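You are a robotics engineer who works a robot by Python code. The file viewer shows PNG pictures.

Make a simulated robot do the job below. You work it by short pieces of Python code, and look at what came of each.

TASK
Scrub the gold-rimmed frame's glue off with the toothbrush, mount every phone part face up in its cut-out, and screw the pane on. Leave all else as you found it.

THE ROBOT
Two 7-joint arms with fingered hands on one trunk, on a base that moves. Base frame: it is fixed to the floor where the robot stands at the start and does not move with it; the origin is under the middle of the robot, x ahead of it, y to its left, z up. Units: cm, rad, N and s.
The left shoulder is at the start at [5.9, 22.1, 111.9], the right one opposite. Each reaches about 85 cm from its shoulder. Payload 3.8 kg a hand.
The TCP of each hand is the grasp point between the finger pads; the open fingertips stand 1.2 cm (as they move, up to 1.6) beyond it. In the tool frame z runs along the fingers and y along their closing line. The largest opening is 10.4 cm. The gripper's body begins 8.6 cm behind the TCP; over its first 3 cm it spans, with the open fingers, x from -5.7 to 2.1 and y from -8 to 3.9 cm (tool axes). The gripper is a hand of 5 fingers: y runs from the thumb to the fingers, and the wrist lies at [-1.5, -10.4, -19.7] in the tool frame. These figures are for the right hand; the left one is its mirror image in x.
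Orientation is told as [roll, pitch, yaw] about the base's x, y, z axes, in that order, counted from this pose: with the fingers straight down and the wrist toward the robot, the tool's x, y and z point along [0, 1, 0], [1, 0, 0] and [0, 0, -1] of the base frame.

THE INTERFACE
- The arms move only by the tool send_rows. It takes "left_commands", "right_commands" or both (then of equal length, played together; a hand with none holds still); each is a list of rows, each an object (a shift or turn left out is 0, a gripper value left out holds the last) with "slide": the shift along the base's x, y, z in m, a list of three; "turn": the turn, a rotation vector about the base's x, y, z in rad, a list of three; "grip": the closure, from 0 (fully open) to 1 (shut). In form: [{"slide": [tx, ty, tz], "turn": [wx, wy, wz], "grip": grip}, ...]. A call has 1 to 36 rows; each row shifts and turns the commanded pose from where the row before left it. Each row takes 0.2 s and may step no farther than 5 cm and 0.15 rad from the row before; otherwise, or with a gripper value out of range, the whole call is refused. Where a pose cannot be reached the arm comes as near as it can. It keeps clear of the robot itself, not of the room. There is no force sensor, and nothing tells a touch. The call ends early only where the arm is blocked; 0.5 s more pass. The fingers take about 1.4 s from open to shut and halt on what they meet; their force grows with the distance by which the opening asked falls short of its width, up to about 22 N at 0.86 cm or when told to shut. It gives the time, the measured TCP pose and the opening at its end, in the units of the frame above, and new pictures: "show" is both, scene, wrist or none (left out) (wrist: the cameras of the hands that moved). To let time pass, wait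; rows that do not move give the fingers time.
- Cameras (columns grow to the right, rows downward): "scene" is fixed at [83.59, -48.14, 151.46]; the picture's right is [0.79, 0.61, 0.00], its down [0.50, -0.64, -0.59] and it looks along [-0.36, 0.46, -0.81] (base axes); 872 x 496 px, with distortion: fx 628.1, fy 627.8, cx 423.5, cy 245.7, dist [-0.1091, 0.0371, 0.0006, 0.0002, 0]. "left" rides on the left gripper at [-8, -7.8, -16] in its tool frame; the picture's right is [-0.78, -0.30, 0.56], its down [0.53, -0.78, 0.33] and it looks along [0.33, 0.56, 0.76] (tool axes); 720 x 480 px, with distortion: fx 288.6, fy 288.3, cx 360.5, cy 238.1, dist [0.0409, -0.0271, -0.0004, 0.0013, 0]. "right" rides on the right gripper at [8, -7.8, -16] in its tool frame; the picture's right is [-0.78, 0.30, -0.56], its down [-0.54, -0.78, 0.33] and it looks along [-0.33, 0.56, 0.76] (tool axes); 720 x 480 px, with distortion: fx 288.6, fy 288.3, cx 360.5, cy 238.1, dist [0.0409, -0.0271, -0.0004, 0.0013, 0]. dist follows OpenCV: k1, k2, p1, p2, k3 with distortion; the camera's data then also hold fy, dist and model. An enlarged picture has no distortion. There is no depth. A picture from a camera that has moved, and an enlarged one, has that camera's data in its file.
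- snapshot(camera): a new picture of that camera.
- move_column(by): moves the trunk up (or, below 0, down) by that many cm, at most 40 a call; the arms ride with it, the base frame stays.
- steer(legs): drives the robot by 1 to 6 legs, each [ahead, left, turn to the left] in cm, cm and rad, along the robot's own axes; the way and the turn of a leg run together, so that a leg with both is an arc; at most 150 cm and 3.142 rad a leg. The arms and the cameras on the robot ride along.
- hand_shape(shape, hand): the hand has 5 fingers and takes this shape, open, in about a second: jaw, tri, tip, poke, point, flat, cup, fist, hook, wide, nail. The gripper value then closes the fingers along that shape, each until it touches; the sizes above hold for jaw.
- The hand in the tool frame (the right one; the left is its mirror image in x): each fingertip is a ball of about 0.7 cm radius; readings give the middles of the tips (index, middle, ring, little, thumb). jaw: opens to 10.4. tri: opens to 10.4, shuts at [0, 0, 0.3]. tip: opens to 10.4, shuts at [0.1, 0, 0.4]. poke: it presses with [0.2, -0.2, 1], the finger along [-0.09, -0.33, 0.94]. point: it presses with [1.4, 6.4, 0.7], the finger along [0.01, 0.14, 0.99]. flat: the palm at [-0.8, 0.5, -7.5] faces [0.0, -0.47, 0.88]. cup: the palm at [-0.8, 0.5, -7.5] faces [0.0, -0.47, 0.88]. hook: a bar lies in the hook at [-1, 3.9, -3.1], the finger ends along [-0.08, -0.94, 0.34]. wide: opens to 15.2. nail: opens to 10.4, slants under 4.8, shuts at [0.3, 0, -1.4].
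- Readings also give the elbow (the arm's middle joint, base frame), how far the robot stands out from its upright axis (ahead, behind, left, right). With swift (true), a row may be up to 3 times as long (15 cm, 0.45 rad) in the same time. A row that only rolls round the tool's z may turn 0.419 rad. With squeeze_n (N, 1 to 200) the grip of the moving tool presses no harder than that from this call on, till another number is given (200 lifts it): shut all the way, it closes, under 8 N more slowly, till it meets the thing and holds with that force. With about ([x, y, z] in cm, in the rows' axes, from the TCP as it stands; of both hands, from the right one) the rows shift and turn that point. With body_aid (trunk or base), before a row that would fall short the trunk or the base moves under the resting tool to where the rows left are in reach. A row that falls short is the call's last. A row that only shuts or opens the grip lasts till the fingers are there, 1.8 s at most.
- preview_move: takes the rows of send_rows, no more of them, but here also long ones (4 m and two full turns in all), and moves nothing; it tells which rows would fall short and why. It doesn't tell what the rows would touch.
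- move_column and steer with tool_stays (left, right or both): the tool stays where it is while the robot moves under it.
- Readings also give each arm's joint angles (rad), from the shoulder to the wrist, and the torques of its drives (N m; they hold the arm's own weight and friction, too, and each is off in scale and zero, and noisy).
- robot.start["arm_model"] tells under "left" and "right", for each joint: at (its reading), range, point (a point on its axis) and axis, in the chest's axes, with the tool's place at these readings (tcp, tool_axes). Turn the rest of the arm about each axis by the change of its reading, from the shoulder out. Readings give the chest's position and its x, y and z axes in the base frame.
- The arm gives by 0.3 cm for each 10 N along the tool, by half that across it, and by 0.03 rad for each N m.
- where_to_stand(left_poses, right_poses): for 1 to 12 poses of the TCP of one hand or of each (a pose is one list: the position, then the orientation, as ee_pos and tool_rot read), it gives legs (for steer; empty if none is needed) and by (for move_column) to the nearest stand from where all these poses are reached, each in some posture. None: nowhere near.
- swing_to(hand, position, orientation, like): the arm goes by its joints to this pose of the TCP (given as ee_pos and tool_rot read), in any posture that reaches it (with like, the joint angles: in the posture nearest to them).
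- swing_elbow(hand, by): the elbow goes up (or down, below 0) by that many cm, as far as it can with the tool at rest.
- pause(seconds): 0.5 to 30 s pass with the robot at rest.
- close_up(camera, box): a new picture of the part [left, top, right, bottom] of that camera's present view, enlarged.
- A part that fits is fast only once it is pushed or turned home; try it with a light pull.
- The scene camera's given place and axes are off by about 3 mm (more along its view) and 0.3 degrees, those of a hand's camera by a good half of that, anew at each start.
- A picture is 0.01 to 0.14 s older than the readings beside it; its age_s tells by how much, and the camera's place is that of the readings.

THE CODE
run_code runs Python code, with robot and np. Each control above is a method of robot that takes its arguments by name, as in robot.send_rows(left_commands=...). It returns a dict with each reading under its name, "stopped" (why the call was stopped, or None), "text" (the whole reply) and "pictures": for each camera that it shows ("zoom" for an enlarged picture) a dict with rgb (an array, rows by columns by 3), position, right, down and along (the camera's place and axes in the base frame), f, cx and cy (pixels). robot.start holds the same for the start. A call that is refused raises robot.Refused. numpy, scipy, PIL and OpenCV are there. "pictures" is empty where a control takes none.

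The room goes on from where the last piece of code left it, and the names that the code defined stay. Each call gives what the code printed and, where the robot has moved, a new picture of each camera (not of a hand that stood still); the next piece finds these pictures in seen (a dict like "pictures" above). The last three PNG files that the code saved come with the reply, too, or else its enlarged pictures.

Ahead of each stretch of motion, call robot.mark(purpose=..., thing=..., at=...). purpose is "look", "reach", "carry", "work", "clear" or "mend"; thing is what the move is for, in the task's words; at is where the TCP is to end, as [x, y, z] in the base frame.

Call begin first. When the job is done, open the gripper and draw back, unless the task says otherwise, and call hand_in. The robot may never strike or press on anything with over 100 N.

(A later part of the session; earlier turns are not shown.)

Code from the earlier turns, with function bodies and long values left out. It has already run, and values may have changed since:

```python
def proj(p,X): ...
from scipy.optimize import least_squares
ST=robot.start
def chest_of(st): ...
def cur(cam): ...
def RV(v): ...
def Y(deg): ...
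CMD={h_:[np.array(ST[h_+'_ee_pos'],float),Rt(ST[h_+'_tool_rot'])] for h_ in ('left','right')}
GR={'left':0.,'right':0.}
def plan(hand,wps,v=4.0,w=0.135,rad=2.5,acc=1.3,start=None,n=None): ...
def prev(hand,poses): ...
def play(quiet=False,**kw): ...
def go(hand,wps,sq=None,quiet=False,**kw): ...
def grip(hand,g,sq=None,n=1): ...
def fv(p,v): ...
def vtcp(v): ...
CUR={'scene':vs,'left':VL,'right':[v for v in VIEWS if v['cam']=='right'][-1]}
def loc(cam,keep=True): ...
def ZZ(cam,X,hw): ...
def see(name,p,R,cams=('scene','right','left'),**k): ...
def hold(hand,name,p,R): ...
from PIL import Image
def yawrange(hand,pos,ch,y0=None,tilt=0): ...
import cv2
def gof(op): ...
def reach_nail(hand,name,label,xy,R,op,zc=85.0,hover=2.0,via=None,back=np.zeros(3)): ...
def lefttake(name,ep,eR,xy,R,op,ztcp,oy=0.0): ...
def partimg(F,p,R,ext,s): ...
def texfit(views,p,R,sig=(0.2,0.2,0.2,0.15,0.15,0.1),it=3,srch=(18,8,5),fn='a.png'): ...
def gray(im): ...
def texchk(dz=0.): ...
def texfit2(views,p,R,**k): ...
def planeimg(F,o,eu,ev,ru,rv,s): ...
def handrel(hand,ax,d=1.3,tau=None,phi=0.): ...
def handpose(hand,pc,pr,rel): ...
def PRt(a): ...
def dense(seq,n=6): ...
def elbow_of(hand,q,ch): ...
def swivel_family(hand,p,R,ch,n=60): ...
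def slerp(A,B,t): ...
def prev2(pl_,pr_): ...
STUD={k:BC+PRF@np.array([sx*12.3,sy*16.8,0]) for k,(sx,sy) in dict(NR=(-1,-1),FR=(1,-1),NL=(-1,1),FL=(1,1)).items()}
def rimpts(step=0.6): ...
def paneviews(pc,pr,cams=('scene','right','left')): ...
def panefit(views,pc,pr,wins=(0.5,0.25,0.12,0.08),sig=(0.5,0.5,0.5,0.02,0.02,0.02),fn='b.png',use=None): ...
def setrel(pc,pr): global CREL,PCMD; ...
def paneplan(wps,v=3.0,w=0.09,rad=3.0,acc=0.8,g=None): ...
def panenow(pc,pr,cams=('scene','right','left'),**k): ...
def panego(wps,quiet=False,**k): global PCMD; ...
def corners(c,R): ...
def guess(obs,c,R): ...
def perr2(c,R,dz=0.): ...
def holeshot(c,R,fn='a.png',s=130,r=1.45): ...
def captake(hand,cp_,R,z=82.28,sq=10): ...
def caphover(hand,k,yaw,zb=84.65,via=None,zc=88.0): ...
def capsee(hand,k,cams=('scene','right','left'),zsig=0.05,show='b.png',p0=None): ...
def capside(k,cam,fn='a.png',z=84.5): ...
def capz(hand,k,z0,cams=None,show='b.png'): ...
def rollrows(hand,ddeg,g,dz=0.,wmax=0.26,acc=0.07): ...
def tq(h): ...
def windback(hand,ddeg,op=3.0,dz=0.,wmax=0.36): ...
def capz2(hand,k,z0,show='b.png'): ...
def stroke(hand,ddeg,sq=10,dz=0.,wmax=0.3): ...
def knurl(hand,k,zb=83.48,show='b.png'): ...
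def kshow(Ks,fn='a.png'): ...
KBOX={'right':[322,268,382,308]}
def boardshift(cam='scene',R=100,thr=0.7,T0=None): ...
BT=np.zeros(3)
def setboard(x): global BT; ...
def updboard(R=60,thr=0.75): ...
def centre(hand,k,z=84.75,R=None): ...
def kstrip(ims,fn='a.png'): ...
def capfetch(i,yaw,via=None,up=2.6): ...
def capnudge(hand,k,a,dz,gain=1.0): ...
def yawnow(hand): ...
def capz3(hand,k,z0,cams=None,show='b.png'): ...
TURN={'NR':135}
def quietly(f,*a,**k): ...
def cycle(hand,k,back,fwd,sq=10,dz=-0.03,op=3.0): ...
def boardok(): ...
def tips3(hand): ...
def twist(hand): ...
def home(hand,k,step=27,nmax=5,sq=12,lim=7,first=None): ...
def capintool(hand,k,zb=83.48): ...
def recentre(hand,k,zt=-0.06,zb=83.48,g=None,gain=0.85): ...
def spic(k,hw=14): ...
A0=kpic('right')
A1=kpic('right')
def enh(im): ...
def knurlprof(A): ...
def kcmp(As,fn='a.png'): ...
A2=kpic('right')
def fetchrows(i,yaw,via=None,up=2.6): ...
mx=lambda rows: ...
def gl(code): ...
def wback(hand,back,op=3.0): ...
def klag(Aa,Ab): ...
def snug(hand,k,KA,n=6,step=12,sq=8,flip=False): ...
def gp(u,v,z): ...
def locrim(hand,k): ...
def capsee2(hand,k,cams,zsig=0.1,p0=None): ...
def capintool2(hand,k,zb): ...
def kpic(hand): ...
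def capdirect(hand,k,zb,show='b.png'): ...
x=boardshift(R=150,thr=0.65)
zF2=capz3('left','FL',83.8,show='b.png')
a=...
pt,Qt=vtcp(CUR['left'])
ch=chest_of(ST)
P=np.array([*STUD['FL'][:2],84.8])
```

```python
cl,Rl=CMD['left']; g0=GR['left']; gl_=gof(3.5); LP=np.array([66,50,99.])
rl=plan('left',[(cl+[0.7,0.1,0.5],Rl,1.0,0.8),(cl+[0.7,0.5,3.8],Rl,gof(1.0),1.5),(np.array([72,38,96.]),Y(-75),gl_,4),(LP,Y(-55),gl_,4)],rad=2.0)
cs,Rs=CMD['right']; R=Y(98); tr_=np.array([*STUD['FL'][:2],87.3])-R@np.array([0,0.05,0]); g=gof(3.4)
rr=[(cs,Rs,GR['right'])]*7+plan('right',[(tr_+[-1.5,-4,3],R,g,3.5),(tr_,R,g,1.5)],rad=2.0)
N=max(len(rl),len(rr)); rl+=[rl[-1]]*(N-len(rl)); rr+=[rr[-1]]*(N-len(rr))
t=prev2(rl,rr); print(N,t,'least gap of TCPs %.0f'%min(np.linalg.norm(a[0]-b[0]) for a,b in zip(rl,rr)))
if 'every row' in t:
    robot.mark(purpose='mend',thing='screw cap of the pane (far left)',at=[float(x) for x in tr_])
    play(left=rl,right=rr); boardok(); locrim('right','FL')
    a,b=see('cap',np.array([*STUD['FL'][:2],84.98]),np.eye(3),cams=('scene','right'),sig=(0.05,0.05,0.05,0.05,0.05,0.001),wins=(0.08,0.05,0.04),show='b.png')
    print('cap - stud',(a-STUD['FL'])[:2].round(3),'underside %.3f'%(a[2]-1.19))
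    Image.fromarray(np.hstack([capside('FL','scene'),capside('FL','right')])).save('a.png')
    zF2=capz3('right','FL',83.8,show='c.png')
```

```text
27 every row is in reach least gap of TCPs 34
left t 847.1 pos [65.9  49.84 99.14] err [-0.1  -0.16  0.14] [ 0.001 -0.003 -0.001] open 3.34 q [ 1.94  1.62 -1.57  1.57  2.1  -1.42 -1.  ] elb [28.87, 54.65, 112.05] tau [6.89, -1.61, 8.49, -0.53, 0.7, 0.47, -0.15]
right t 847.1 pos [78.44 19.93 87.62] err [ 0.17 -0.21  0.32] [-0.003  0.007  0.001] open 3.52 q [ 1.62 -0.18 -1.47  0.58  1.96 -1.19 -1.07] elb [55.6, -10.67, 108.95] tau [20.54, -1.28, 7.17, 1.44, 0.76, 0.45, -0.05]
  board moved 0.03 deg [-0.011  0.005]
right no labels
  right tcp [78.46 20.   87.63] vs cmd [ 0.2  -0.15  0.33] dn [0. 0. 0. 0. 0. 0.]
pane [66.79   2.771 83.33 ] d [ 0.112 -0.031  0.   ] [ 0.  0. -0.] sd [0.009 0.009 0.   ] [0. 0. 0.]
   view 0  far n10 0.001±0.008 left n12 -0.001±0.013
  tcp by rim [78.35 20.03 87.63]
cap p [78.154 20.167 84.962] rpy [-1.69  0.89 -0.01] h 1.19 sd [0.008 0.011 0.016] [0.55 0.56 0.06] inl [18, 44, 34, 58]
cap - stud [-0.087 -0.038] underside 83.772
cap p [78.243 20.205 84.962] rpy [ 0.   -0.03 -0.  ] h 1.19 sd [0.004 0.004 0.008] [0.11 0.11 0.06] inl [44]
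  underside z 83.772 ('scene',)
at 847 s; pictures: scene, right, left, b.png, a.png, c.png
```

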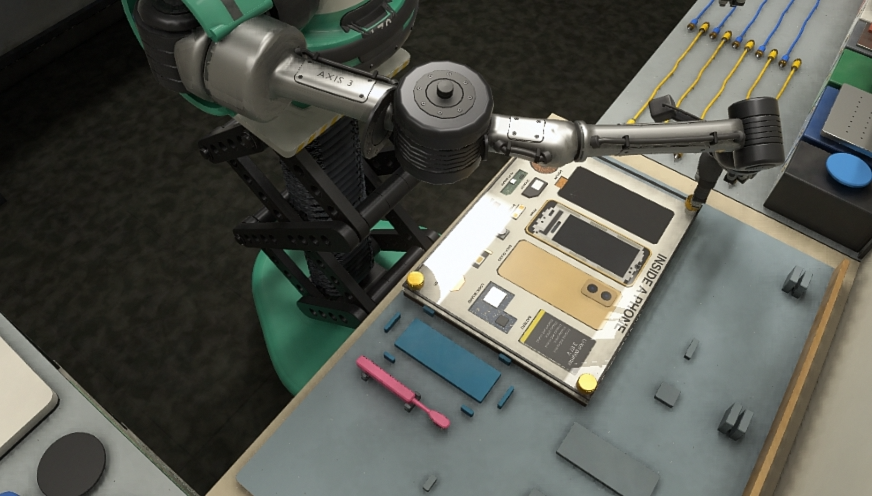

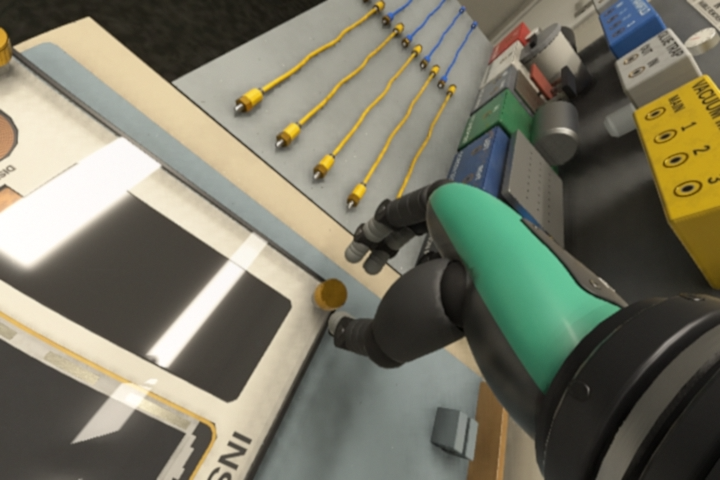

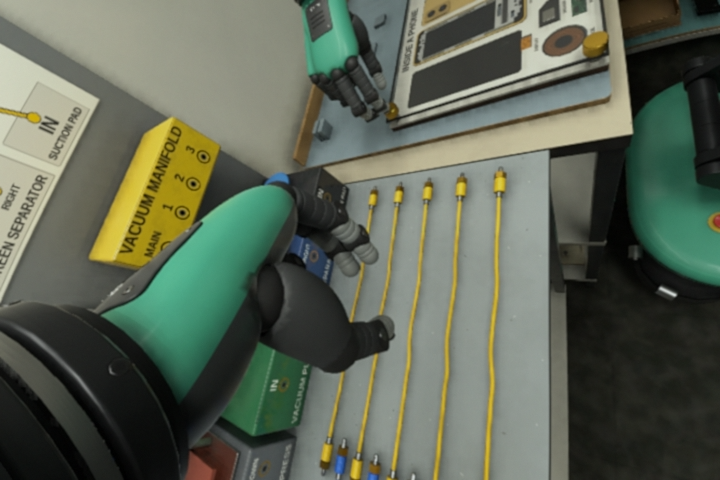

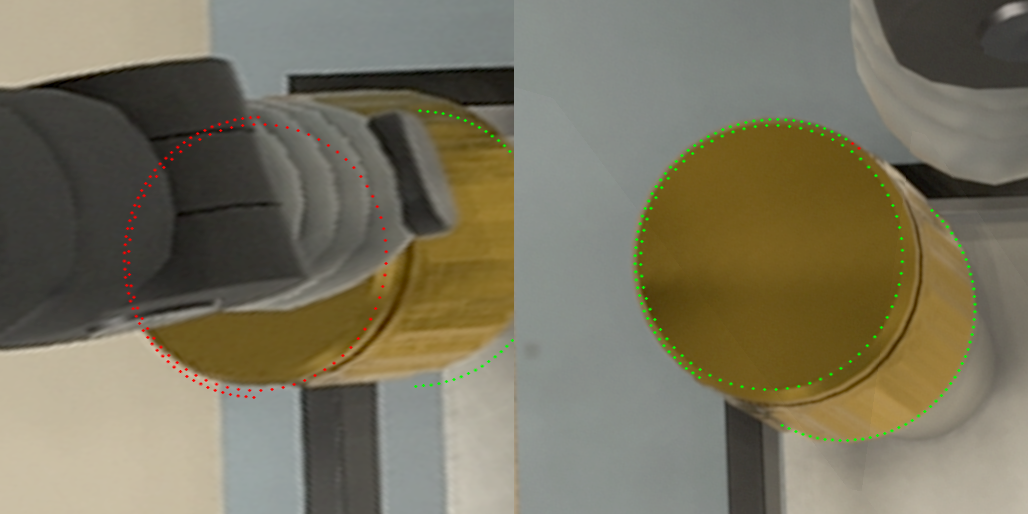

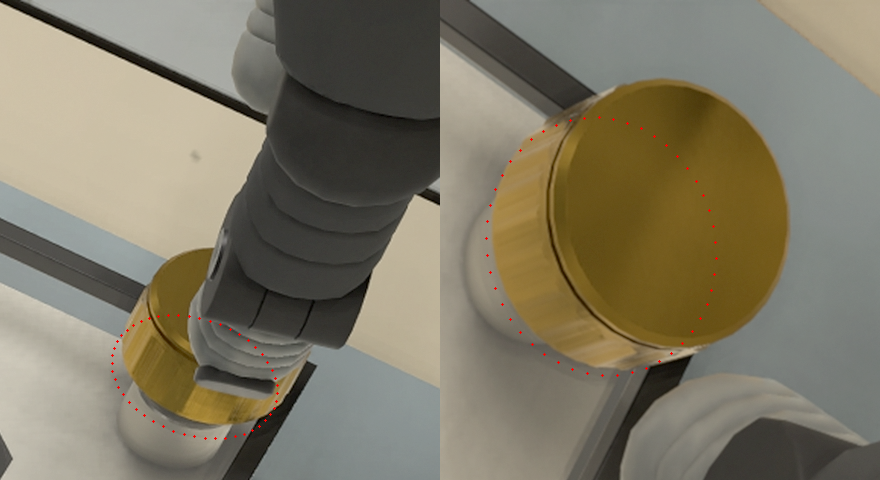

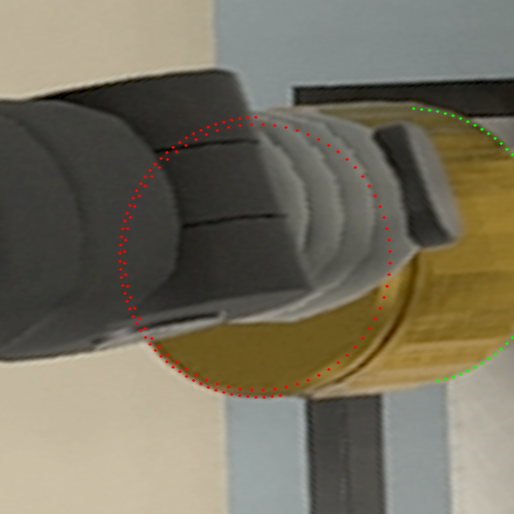

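```python
R=Y(98); c_=np.array([STUD['FL'][0]-0.07,STUD['FL'][1]-0.04,84.52])
robot.mark(purpose='reach',thing='screw cap of the pane (far left)',at=[*map(float,STUD['FL'][:2]),84.8])
go('right',[(c_+[0,0,0.9],R,gof(3.2),0.9),(c_,R,gof(3.1),0.45)],rad=0.3)
e,Qt=capdirect('right','FL',83.77); print(tips3('right').tolist())
print(prev('right',rollrows('right',-123,1.0)))
```

```text
right t 848.4 pos [78.28 20.15 84.94] err [ 0.11 -0.01  0.42] [-0.003  0.007  0.001] open 3.13 q [ 1.58 -0.2  -1.47  0.55  1.94 -1.16 -1.1 ] elb [55.37, -10.05, 107.46] tau [19.92, -1.59, 7.06, 1.71, 0.74, 0.53, 0.01]
  tcp [78.26 20.24 84.92] cap seen at [-0.03  0.1 ] cap top in tool [ 0.04  0.07 -0.04] [18, 36, 55]
[[0.89, 2.28, 0.43], [-0.87, 2.26, 0.41], [0.01, -2.26, 0.32]]
every row is in reach
at 848 s; pictures: scene, right, b.png
```

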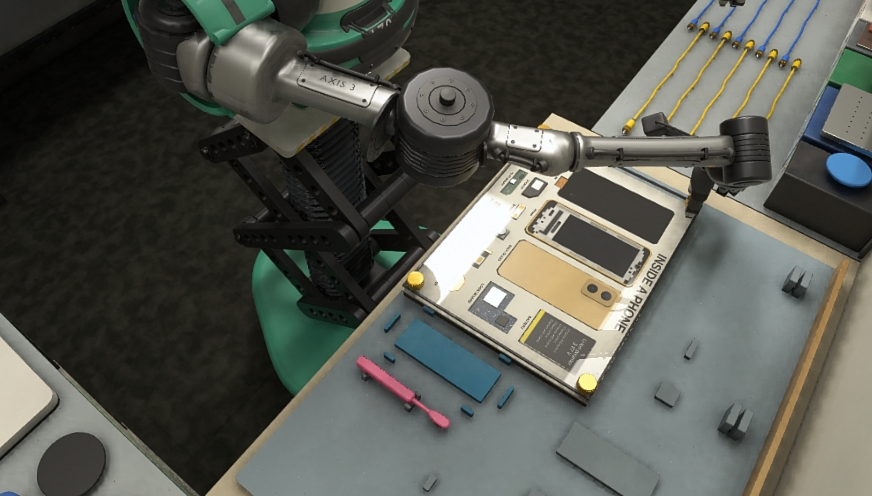

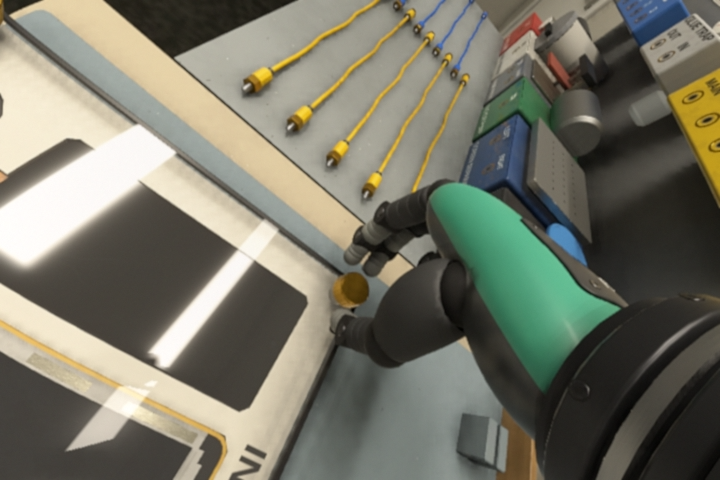

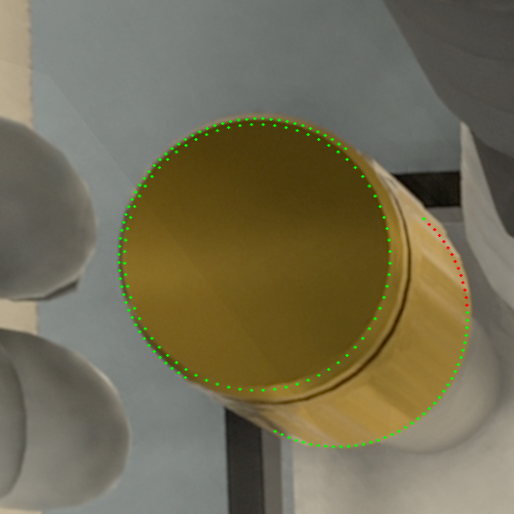

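```python
robot.mark(purpose='work',thing='screw cap of the pane (far left)',at=[*map(float,STUD['FL'][:2]),84.8])
grip('right',1.0,sq=9); KA=[kpic('right')]
play(squeeze_n=9,right=rollrows('right',-15,1.0)); KA.append(kpic('right')); lag,sc=klag(*KA); print('lag',lag,sc,tips3('right').tolist())
kcmp(KA); kstrip(KA,'b.png'); TURN['FL']=15
if lag<7 and tips3('right')[2,0]>-0.2:
    play(squeeze_n=9,right=rollrows('right',-108,1.0,dz=-0.03,wmax=0.24)); TURN['FL']=123; print(tips3('right').tolist()); boardok()
    zF=capz3('right','FL',83.74,show='c.png')
```

```text
right t 849.9 pos [78.25 20.17 84.95] err [0.08 0.01 0.43] [-0.003  0.007  0.001] open 1.32 q [ 1.58 -0.2  -1.47  0.55  1.94 -1.16 -1.1 ] elb [55.37, -10.05, 107.46] tau [20.1, -0.65, 6.6, 1.59, 0.53, 0.46, -0.05]
tips [[0.85, 1.32, 0.5], [-0.72, 1.36, 0.41], [-2.52, -0.66, -5.96], [-3.53, -0.85, -6.62], [0.03, -1.67, 0.26]]
right t 851.0 pos [78.25 20.17 84.94] err [0.08 0.01 0.42] [0.    0.001 0.003] open 1.37 q [ 1.62 -0.04 -1.61  0.88  1.88 -0.93 -0.67] elb [56.5, -14.76, 107.92] tau [21.68, -1.09, 10.02, 0.67, 0.36, 1.3, 0.02]
lag 13.584905660377359 0.8670090436935425 [[0.89, 1.22, 0.4], [-0.72, 1.36, 0.41], [-0.13, -1.79, 0.3]]
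apex [210, 209]
at 851 s; pictures: scene, right, a.png, b.png
```

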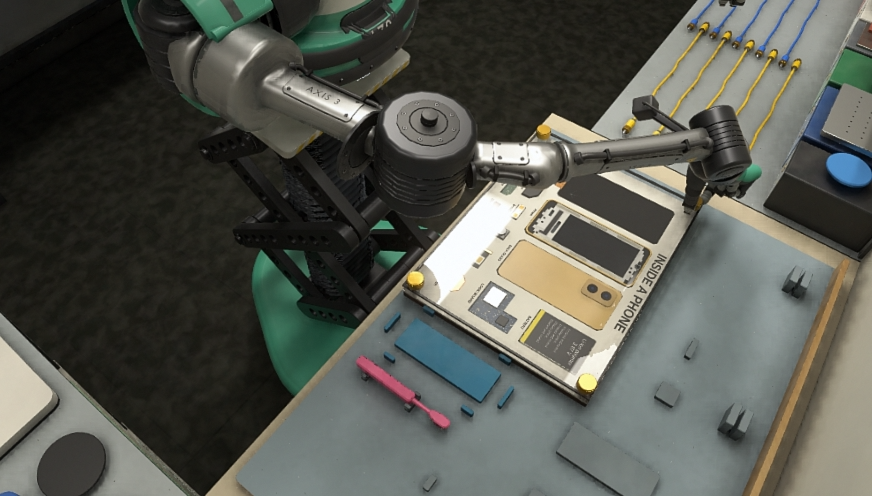

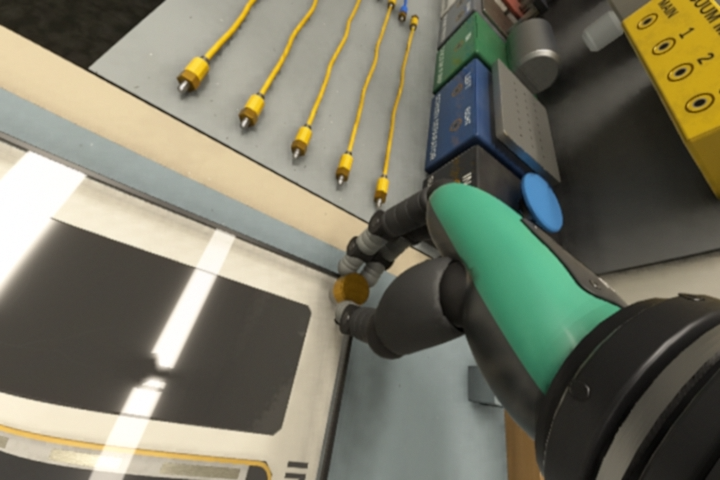

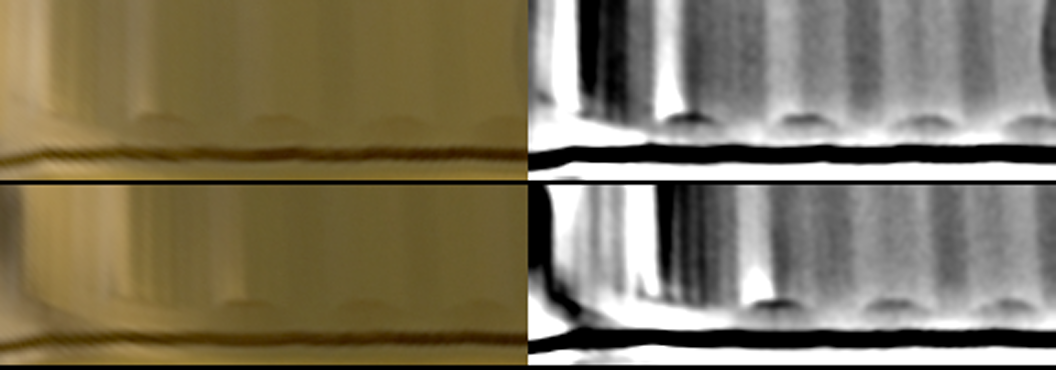

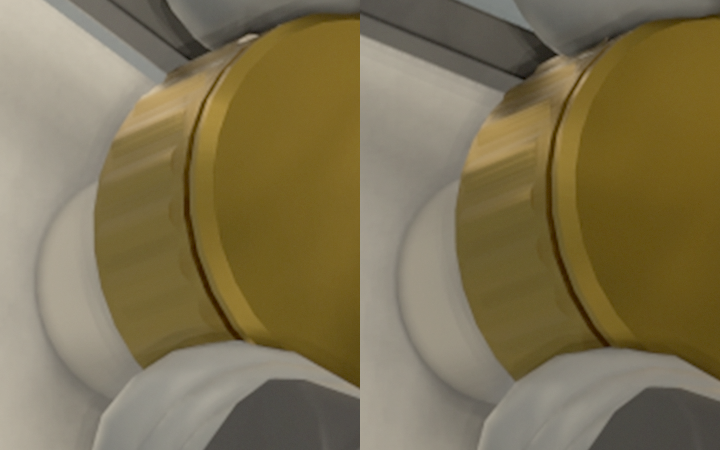

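```python
robot.mark(purpose='mend',thing='screw cap of the pane (far left)',at=[*map(float,STUD['FL'][:2]),84.9])
KB=[KA[-1]]
for s_ in (10,9):
    rows=rollrows('right',s_,1.0); t=prev('right',rows)
    if 'every row' not in t: print(t); break
    play(squeeze_n=10,right=rows); KB.append(kpic('right')); print('lag',klag(KB[-1],KB[-2]),tips3('right').tolist())
kcmp(KB); boardok()
```

```text
right t 851.9 pos [78.28 20.13 84.94] err [ 0.11 -0.03  0.42] [0.005 0.008 0.001] open 1.4 q [ 1.59 -0.12 -1.53  0.7   1.95 -1.07 -0.95] elb [56.18, -12.51, 107.24] tau [20.93, -1.41, 7.75, 1.46, 0.63, -0.17, -0.04]
lag (7.471698113207547, 0.8757046461105347) [[0.96, 1.27, 0.32], [-0.88, 1.33, 0.33], [0.12, -1.6, 0.32]]
right t 853.0 pos [78.3  20.14 84.95] err [ 0.13 -0.02  0.43] [-0.     0.007  0.001] open 1.4 q [ 1.59 -0.29 -1.47  0.38  1.99 -1.24 -1.24] elb [54.64, -7.97, 108.02] tau [21.69, -1.25, 6.27, 1.61, 0.81, 0.74, -0.12]
lag (-0.6792452830188679, 0.9214839935302734) [[1.02, 1.34, 0.38], [-0.88, 1.33, 0.33], [0.12, -1.6, 0.32]]
apex [209, 200, 197]
  board moved -0.00 deg [ 0.    -0.002]
at 853 s; pictures: scene, right, a.png
```

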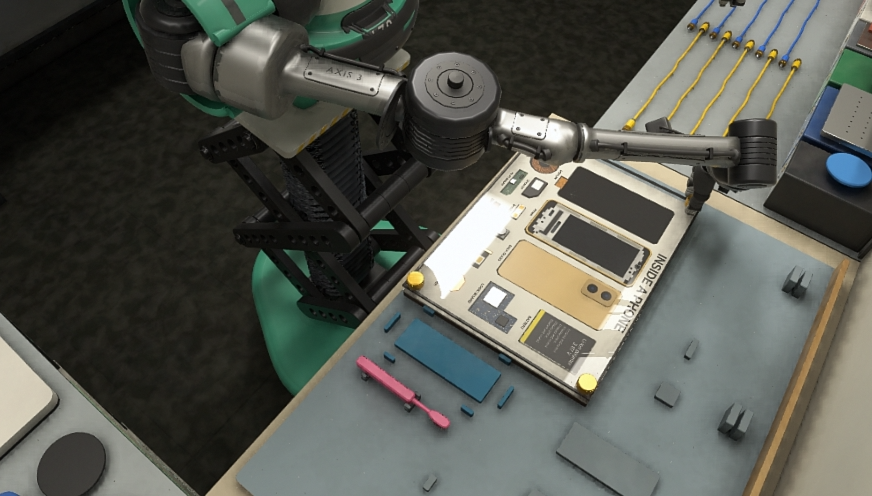

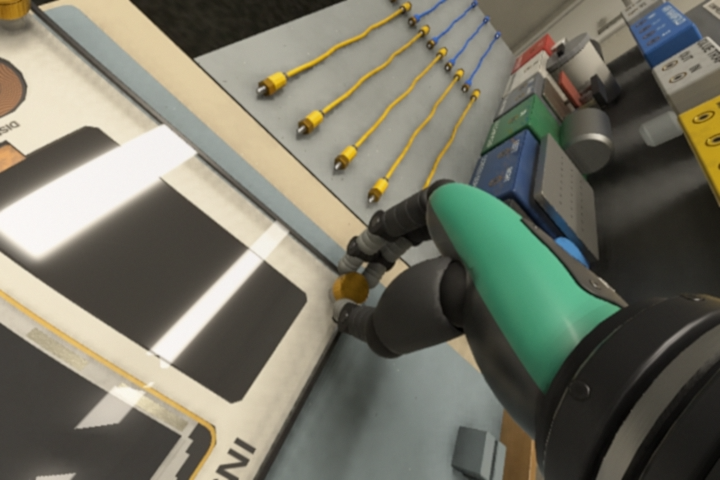

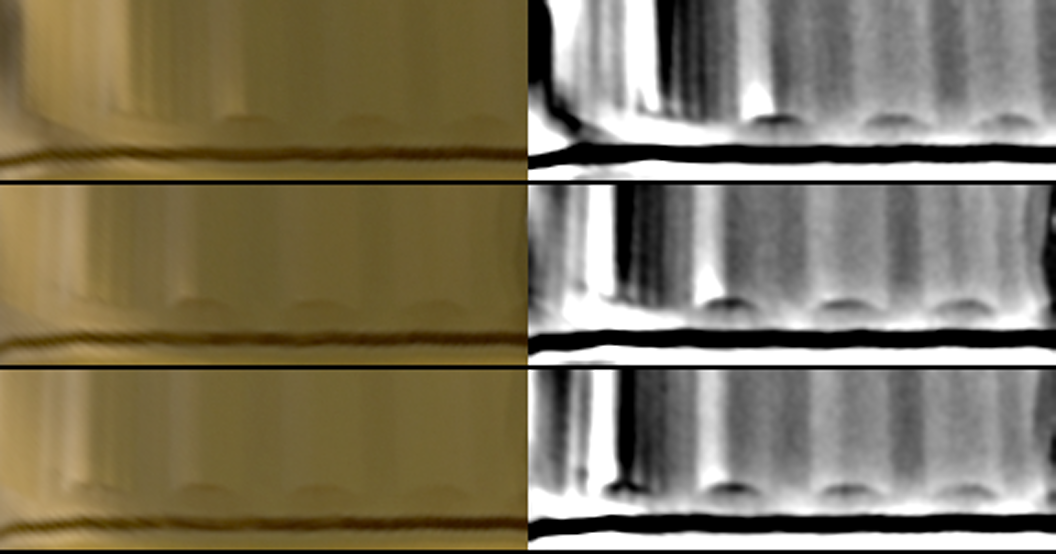

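```python
def wroll(hand,ddeg,op=3.0):
    g=gof(op); cs,Rs=CMD[hand]
    rb=[(cs,Rs,g)]+rollrows(hand,ddeg,g,wmax=0.33,acc=0.09); t=prev(hand,rb)
    if 'every row' not in t: print('back',t); raise RuntimeError('reach')
    play(**{hand:rb})
wroll('right',-125); e,Qt=capdirect('right','FL',83.77); zF=capz3('right','FL',83.77,show='c.png')
Image.fromarray(np.hstack([capside('FL','scene'),capside('FL','right')])).save('a.png')
```

```text
right t 856.5 pos [78.24 20.09 84.88] err [ 0.07 -0.07  0.36] [ 0.002 -0.003  0.002] open 3.07 q [ 1.59 -0.32 -1.61  0.9   0.8  -1.53  1.67] elb [54.16, -7.11, 107.96] tau [17.34, -1.46, 8.04, 1.29, -0.6, -0.2, 0.0]
  tcp [78.23 20.12 84.88] cap seen at [-0.04 -0.05] cap top in tool [ 0.02 -0.03 -0.08] [31, 97]
Traceback (most recent call last):
  File "code318", line 5, in capz3
    a,b=see('cap',np.array([*STUD[k][:2],z0+1.19]),np.eye(3),cams=cams,sig=(0.004,0.004,0.3,0.002,0.002,0.001),wins=(0.12,0.08,0.05),show=show)
        ~~~^^^^^^^^^^^^^^^^^^^^^^^^^^^^^^^^^^^^^^^^^^^^^^^^^^^^^^^^^^^^^^^^^^^^^^^^^^^^^^^^^^^^^^^^^^^^^^^^^^^^^^^^^^^^^^^^^^^^^^^^^^^^^^^^^^^^
  File "code86", line 13, in see
    return fitpart(name,[VIEW(c_,p,ext) for c_ in cams],p,R,**k)
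  File "code85", line 87, in fitpart
    sol=least_squares(res,x,x_scale=[.1,.1,.1,.02,.02,.02,.1]);x=sol.x
  File "code85", line 85, in res
    r=np.concatenate(r);r=np.sign(r)*np.sqrt(np.log1p(r*r))*0.6
ValueError: need at least one array to concatenate
at 856 s; pictures: scene, right, b.png
```

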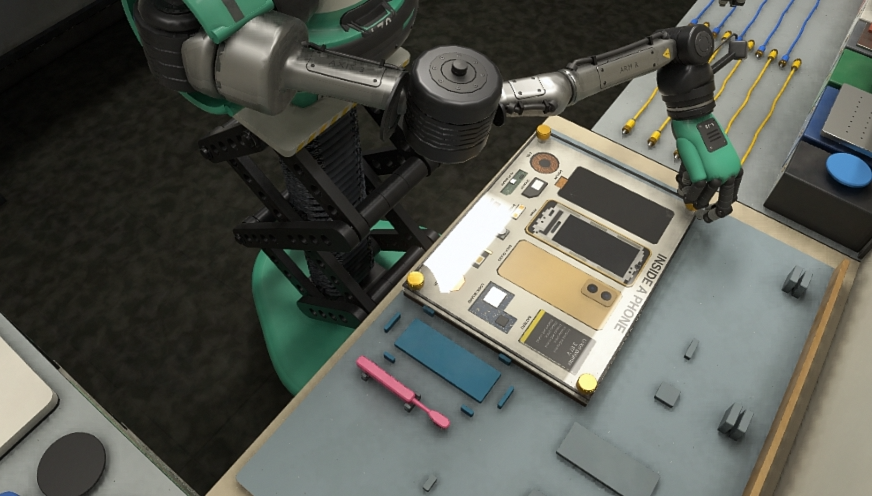

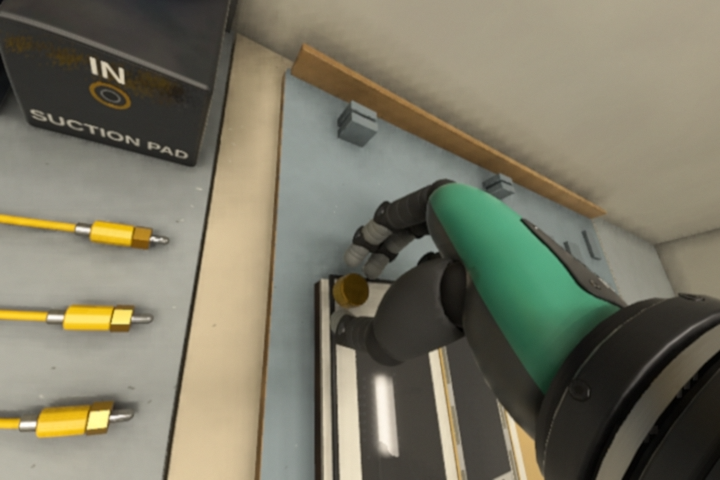

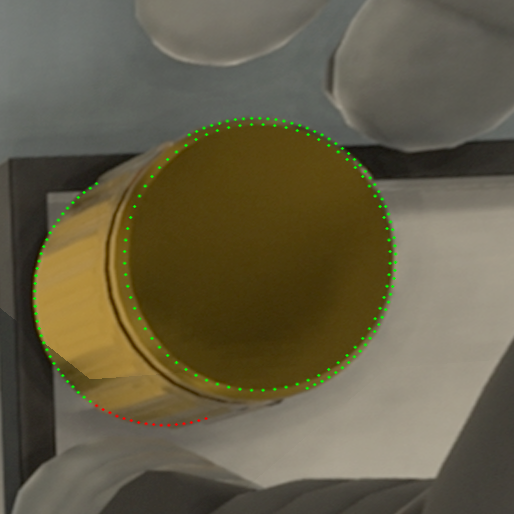

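```python
stroke('right',123,sq=9,dz=0.03,wmax=0.22); boardok()
KB=[kpic('right')]; e,Qt=capdirect('right','FL',83.80)
Image.fromarray(np.hstack([capside('FL','scene'),capside('FL','right')])).save('a.png')
```

```text
right t 860.2 pos [78.2  20.05 85.  ] err [ 0.03 -0.11  0.45] [0.004 0.001 0.005] open 1.28 q [ 1.55 -0.22 -1.35  0.52  1.83 -1.22 -1.14] elb [55.28, -9.73, 107.07] tau [21.04, -1.84, 6.25, 2.06, 0.65, 0.46, 0.03]
  tips [[0.9, 1.26, 0.4], [-0.87, 1.45, 0.44], [-0.07, -1.61, 0.38]]
  board moved -0.01 deg [ 0.002 -0.002]
  tcp [78.25 20.08 85.03] cap seen at [ 0.07 -0.05] cap top in tool [-0.07  0.06  0.04] [23, 2, 29]
at 860 s; pictures: scene, right, b.png, a.png
```

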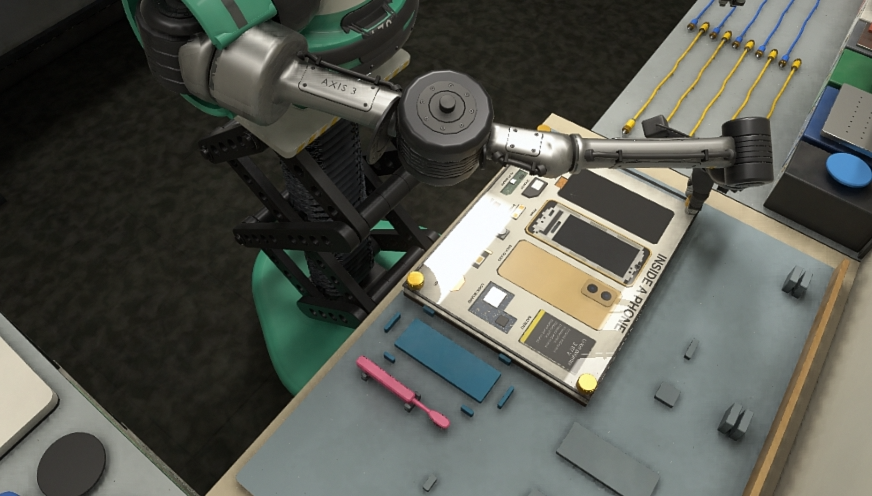

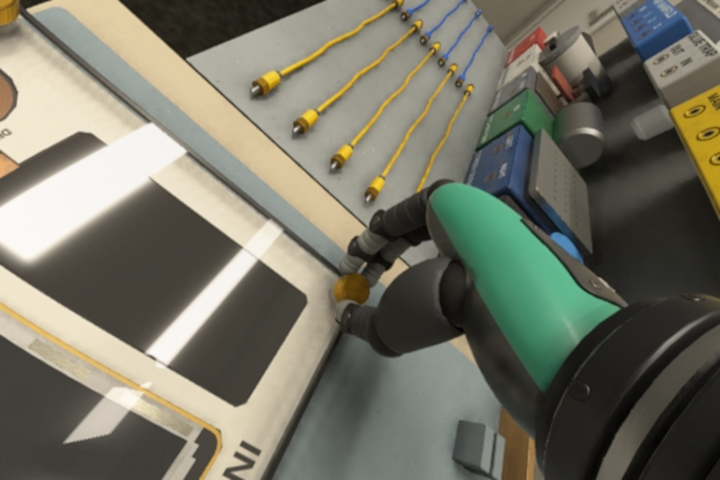

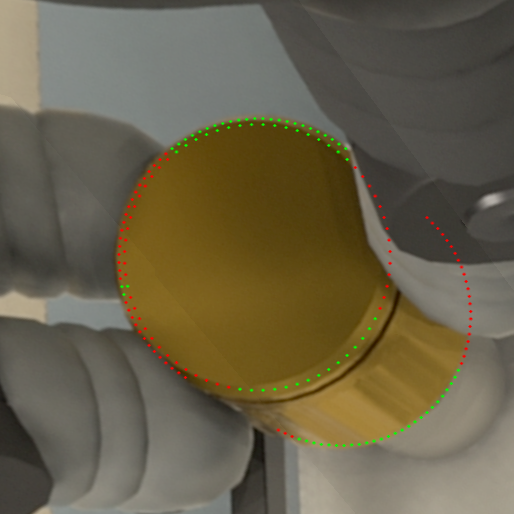

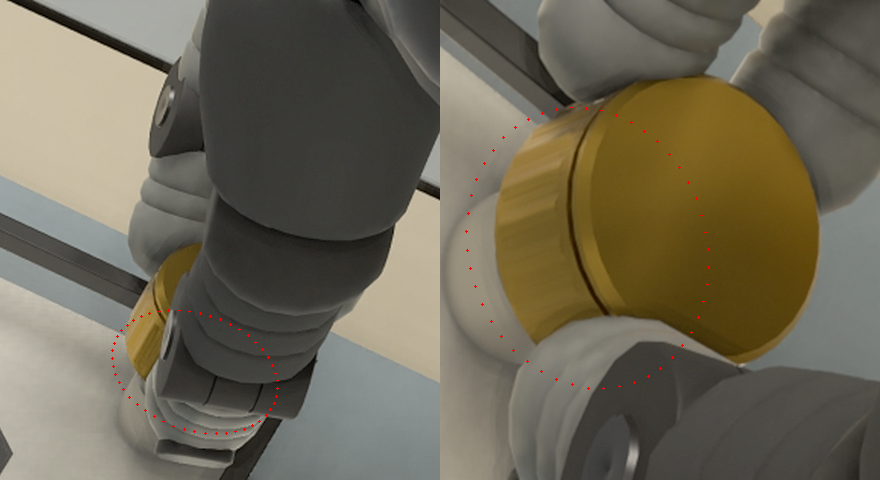

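```python
wroll('right',-123); e,Qt=capdirect('right','FL',83.81)
QO=ZZ('right',np.array([*STUD['FL'][:2],84.6]),30); Image.fromarray(np.clip(255*(QO['rgb']/255.)**0.6,0,255).astype(np.uint8)).save('c.png')
cs,Rs=CMD['right']; play(right=[(cs+[0,0,-0.1],Rs,GR['right'])],quiet=True)
stroke('right',123,sq=9,dz=0.05,wmax=0.22); boardok(); e,Qt=capdirect('right','FL',83.82)
Image.fromarray(np.hstack([capside('FL','scene'),capside('FL','right')])).save('a.png')
```

```text
right t 863.9 pos [78.38 20.01 84.86] err [ 0.21 -0.15  0.31] [ 0.005 -0.003  0.006] open 2.92 q [ 1.58 -0.31 -1.6   0.91  0.79 -1.54  1.66] elb [54.42, -7.29, 107.46] tau [17.69, -1.8, 7.85, 1.34, -0.57, -0.14, 0.06]
  tcp [78.22 20.14 84.9 ] cap seen at [ 0.05 -0.05] cap top in tool [ 0.04  0.06 -0.1 ] [40, 89]
right t 868.0 pos [78.17 20.09 84.87] err [-0.   -0.07  0.37] [0.003 0.009 0.007] open 1.4 q [ 1.55 -0.24 -1.35  0.48  1.83 -1.23 -1.16] elb [54.79, -9.11, 106.92] tau [20.29, -1.91, 6.22, 2.4, 0.72, 0.5, -0.03]
  tips [[0.92, 1.43, 0.4], [-0.89, 1.35, 0.37], [0.01, -1.64, 0.3]]
  board moved -0.00 deg [ 0.001 -0.   ]
  tcp [78.27 20.16 84.88] cap seen at [0.01 0.05] cap top in tool [-0.01  0.09 -0.13] [24, 7, 28]
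at 868 s; pictures: scene, c.png, b.png, a.png
```

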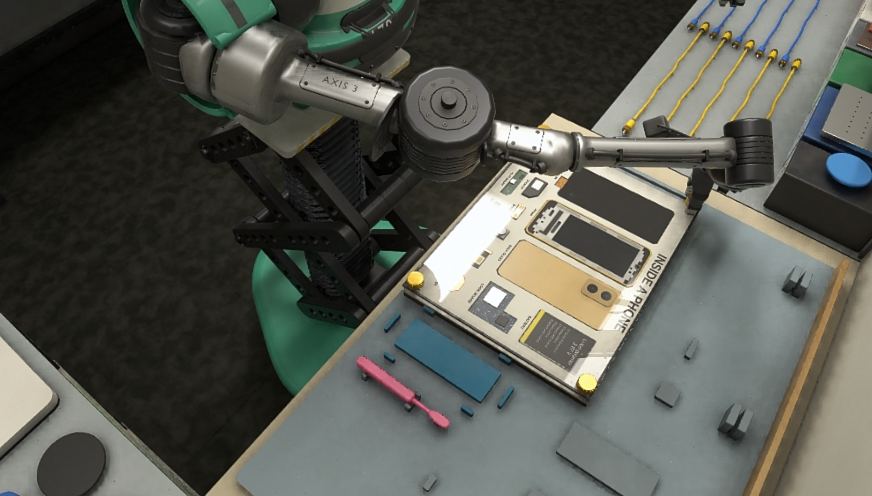

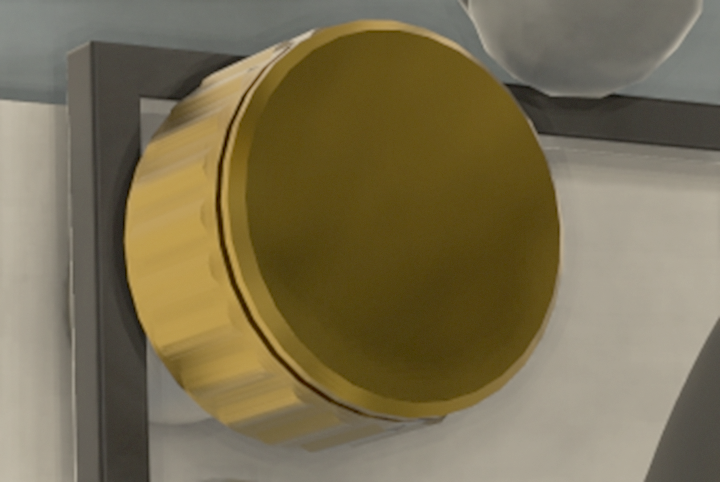

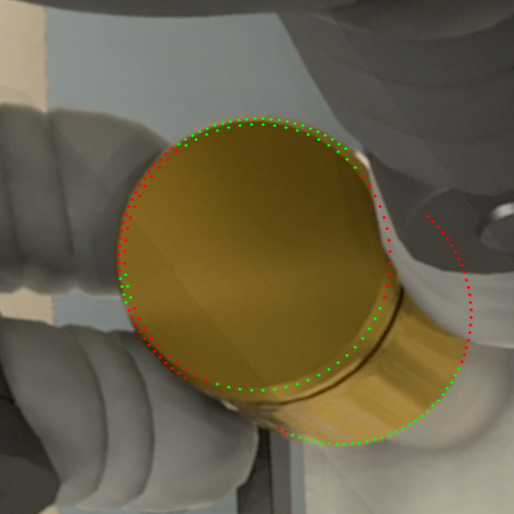

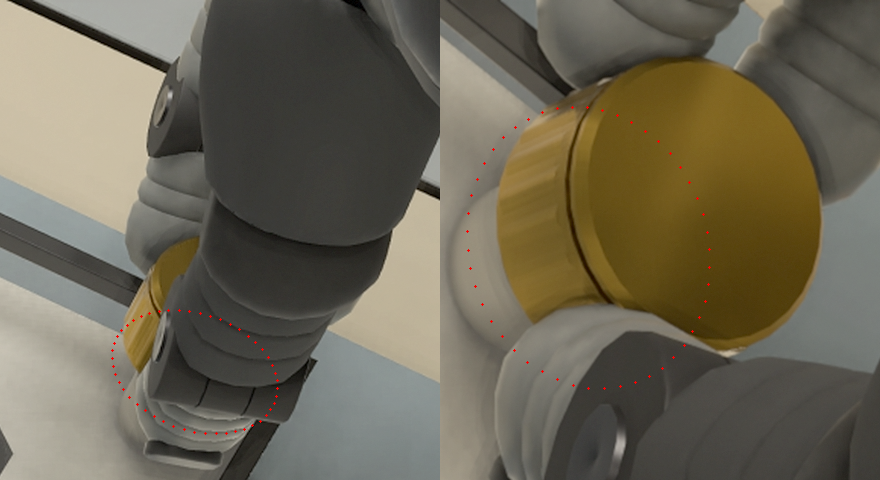

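```python
cs,Rs=CMD['right']; t0=tq('right'); hold('right','cap',vtcp(CUR['right'])[0]+Qt@e,np.eye(3))
play(right=[(cs+[0,0,0.25],Rs,1.0),(cs+[0,0,0.5],Rs,1.0)],squeeze_n=9); print('dtau',(tq('right')-t0).round(2),tips3('right').tolist())
boardok(); a,b=capsee2('right','FL',('scene','right'),zsig=0.3)
Image.fromarray(np.hstack([capside('FL','scene'),capside('FL','right')])).save('a.png')
```

```text
right t 868.7 pos [78.36 20.21 85.36] err [0.19 0.05 0.36] [0.001 0.005 0.005] open 1.4 q [ 1.56 -0.24 -1.34  0.48  1.83 -1.23 -1.15] elb [54.99, -8.99, 107.21] tau [20.51, -1.66, 6.39, 2.41, 0.8, 0.34, 0.03]
dtau [ 0.22  0.25  0.17  0.01  0.08 -0.16  0.06] [[0.92, 1.43, 0.4], [-0.89, 1.35, 0.37], [0.01, -1.64, 0.3]]
  board moved -0.00 deg [ 0. -0.]
right no labels
  right tcp [78.28 20.28 85.32] vs cmd [0.11 0.12 0.32] dn [0. 0. 0. 0. 0. 0.]
pane [66.754  2.955 83.33 ] d [0.072 0.157 0.   ] [ 0.  0. -0.] sd [0.011 0.009 0.   ] [0. 0. 0.]
   view 0  far n6 0.001±0.005 left n12 -0.002±0.010
  tcp by rim [78.21 20.12 85.32]
cap p [78.121 20.108 85.651] rpy [-0.02  0.03  0.  ] h 1.19 sd [0.018 0.026 0.046] [0.17 0.17 0.06] inl [20, 28, 43]
  cap - stud [-0.126 -0.091] underside z 84.46  predicted [-0.045  0.013] 84.25 in tool [ 0.09  0.   -0.34]
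at 869 s; pictures: scene, right, b.png, a.png
```

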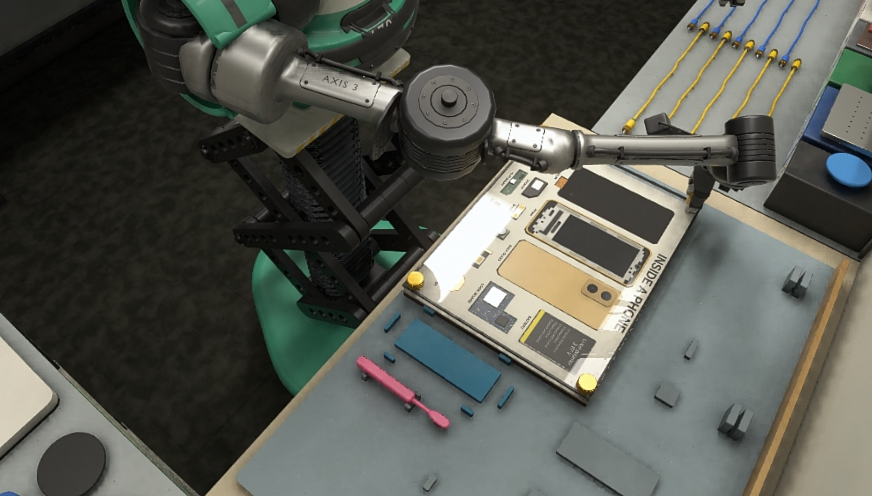

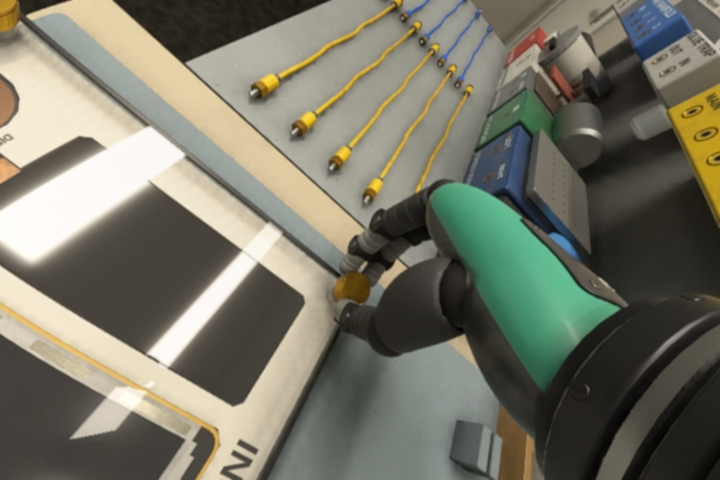

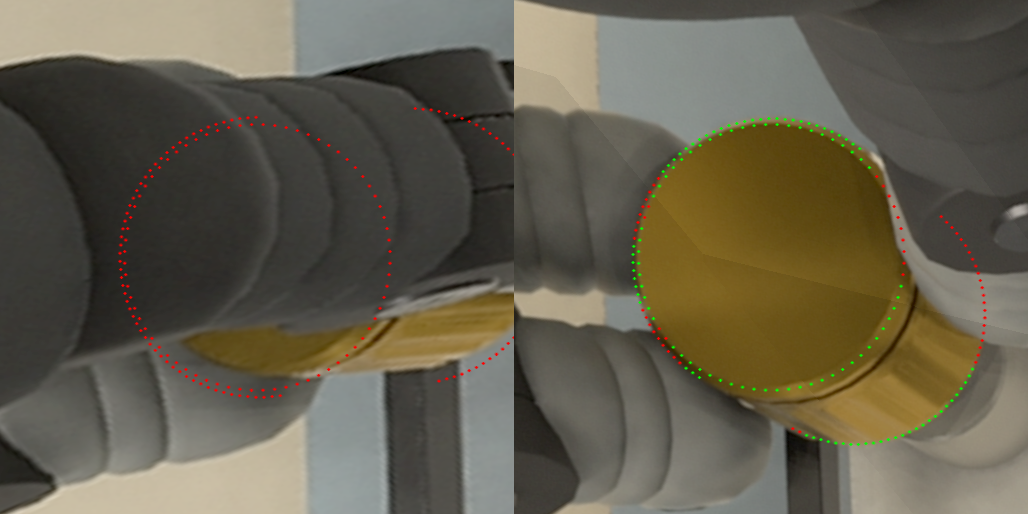

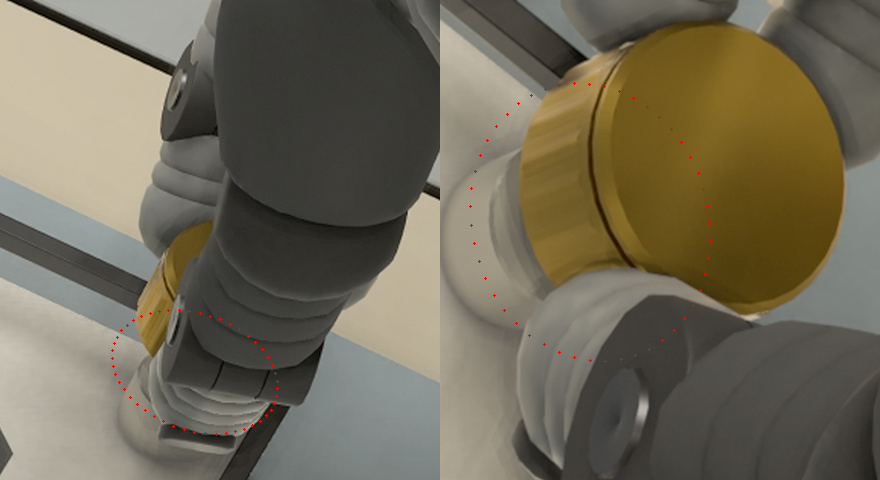

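```python
loc('right'); qz=fv(robot.close_up(camera='right',box=KBOX['right'])['pictures']['zoom'],CUR['right'])
pt,Qt=vtcp(CUR['right'])
QT=dict(qz); QT['position']=Qt.T@(qz['position']-pt)
for k_ in ('right','down','along'): QT[k_]=Qt.T@np.array(qz[k_])
def captilt(A,dbg=None,rg=1.09,zg=0.23):
    Af=A.astype(np.float32); g=cv2.GaussianBlur(Af.mean(2),(0,0),1.2); rid=cv2.GaussianBlur(g,(0,0),5)-g
    sat=cv2.GaussianBlur((Af[...,0]-Af[...,2])/(Af[...,0]+Af[...,2]+1),(0,0),1.0); gold=cv2.GaussianBlur(sat,(0,0),6)>0.22
    m=(sat>0.2).astype(np.uint8); m=cv2.morphologyEx(m,cv2.MORPH_CLOSE,np.ones((7,7),np.uint8))
    cn=max(cv2.findContours(m,cv2.RETR_EXTERNAL,cv2.CHAIN_APPROX_NONE)[0],key=len)[:,0].astype(float)
    hull=cv2.convexHull(cn.astype(np.float32)); on=np.array([abs(cv2.pointPolygonTest(hull,(float(x),float(y)),True))<2.5 for x,y in cn]); cn=cn[on]
    c=(cn.max(0)+cn.min(0))/2; an=np.degrees(np.arctan2(cn[:,1]-c[1],cn[:,0]-c[0]))
    Lb=cn[(np.abs(an)>152)|((an<-140))][::2]; Rt=cn[(an>-5)&(an<45)][::2]
    G=[]
    x0=int(Lb[:,0].min())
    for y in range(int(c[1])-130,int(c[1])+110,2):
        s=np.where(gold[y,x0+55:x0+190],rid[y,x0+55:x0+190],0); x=s.argmax()
        if s[x]>16 and 0<x<len(s)-1:
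            den=s[x-1]-2*s[x]+s[x+1]; G.append((x+x0+55+(0.5*(s[x-1]-s[x+1])/den if den<0 else 0),y))
    G=np.array(G); t=np.linspace(0,2*np.pi,360); U=np.c_[np.cos(t),np.sin(t),0*t]
    def curves(x):
        Rr=RV([x[3],x[4],0]); f=lambda r,z:proj(QT,x[:3]+(U*r+[0,0,z])@Rr.T)
        return f(rg,zg),f(1.12,1.19),f(1.1,0.07)
    def dist(C,P):
        i=np.linalg.norm(P[:,None]-C[None],axis=2).argmin(1); T=C[(i+1)%359]-C[i-1]; n=np.c_[T[:,1],-T[:,0]]/np.linalg.norm(T,axis=1)[:,None]
        return np.sum((P-C[i])*n,1)
    def res(x):
        a,b,c_=curves(x); return np.r_[dist(a,G),dist(b,Lb)*0.5,dist(c_,Rt),(x[2]-0.0)/0.1]
    s=least_squares(res,np.zeros(5),loss='soft_l1',x_scale=[.1,.1,.1,.02,.02],diff_step=None)
    sd=np.sqrt(np.diag(np.linalg.inv(s.jac.T@s.jac)))
    if dbg:
        im=A.copy()
        for C in curves(s.x):
            for p in C[::4]: cv2.circle(im,(int(p[0]),int(p[1])),1,(0,255,0),-1)
        for p in np.vstack([G,Lb,Rt]): cv2.circle(im,(int(p[0]),int(p[1])),1,(255,0,0),-1)
        Image.fromarray(im).save(dbg)
    print('pos',s.x[:3].round(2),'tilt about tool x,y',np.degrees(s.x[3:]).round(1),'sd',np.degrees(sd[3:]).round(1),'n',len(G),len(Lb),len(Rt),'rms %.1f'%np.sqrt(np.mean(s.fun**2)))
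    return s.x
for nm,A in (('NR0',A0),('NR1',A1),('NR2',A2),('FL jam0',KA[0]),('FL jam1',KA[1])):
    print(nm,end=' '); captilt(A,'b.png' if nm=='NR0' else None)
print('now',end=' '); AN=kpic('right'); xt=captilt(AN,'a.png')
```

```text
right no labels
  right tcp [78.28 20.28 85.32] vs cmd [0.11 0.12 0.32] dn [0. 0. 0. 0. 0. 0.]
NR0 pos [-0.06  0.07  0.18] tilt about tool x,y [0.6 0.5] sd [0. 0.] n 117 118 91 rms 4.9
NR1 pos [-0.1   0.06  0.28] tilt about tool x,y [1.2 0.1] sd [0.2 0.1] n 119 110 92 rms 2.8
NR2 pos [-0.18  0.11  0.28] tilt about tool x,y [1.1 0.4] sd [0.1 0.1] n 117 102 92 rms 0.7
FL jam0 pos [-0.11  0.13  0.13] tilt about tool x,y [ 1.4 -0.1] sd [0.1 0.1] n 120 112 91 rms 0.5
FL jam1 pos [-0.11  0.13  0.1 ] tilt about tool x,y [1.5 0.3] sd [0.1 0. ] n 120 117 91 rms 0.5
now pos [-0.1   0.19 -0.03] tilt about tool x,y [2.  0.6] sd [0.1 0.1] n 120 110 92 rms 0.6
at 869 s; pictures: b.png, a.png
```

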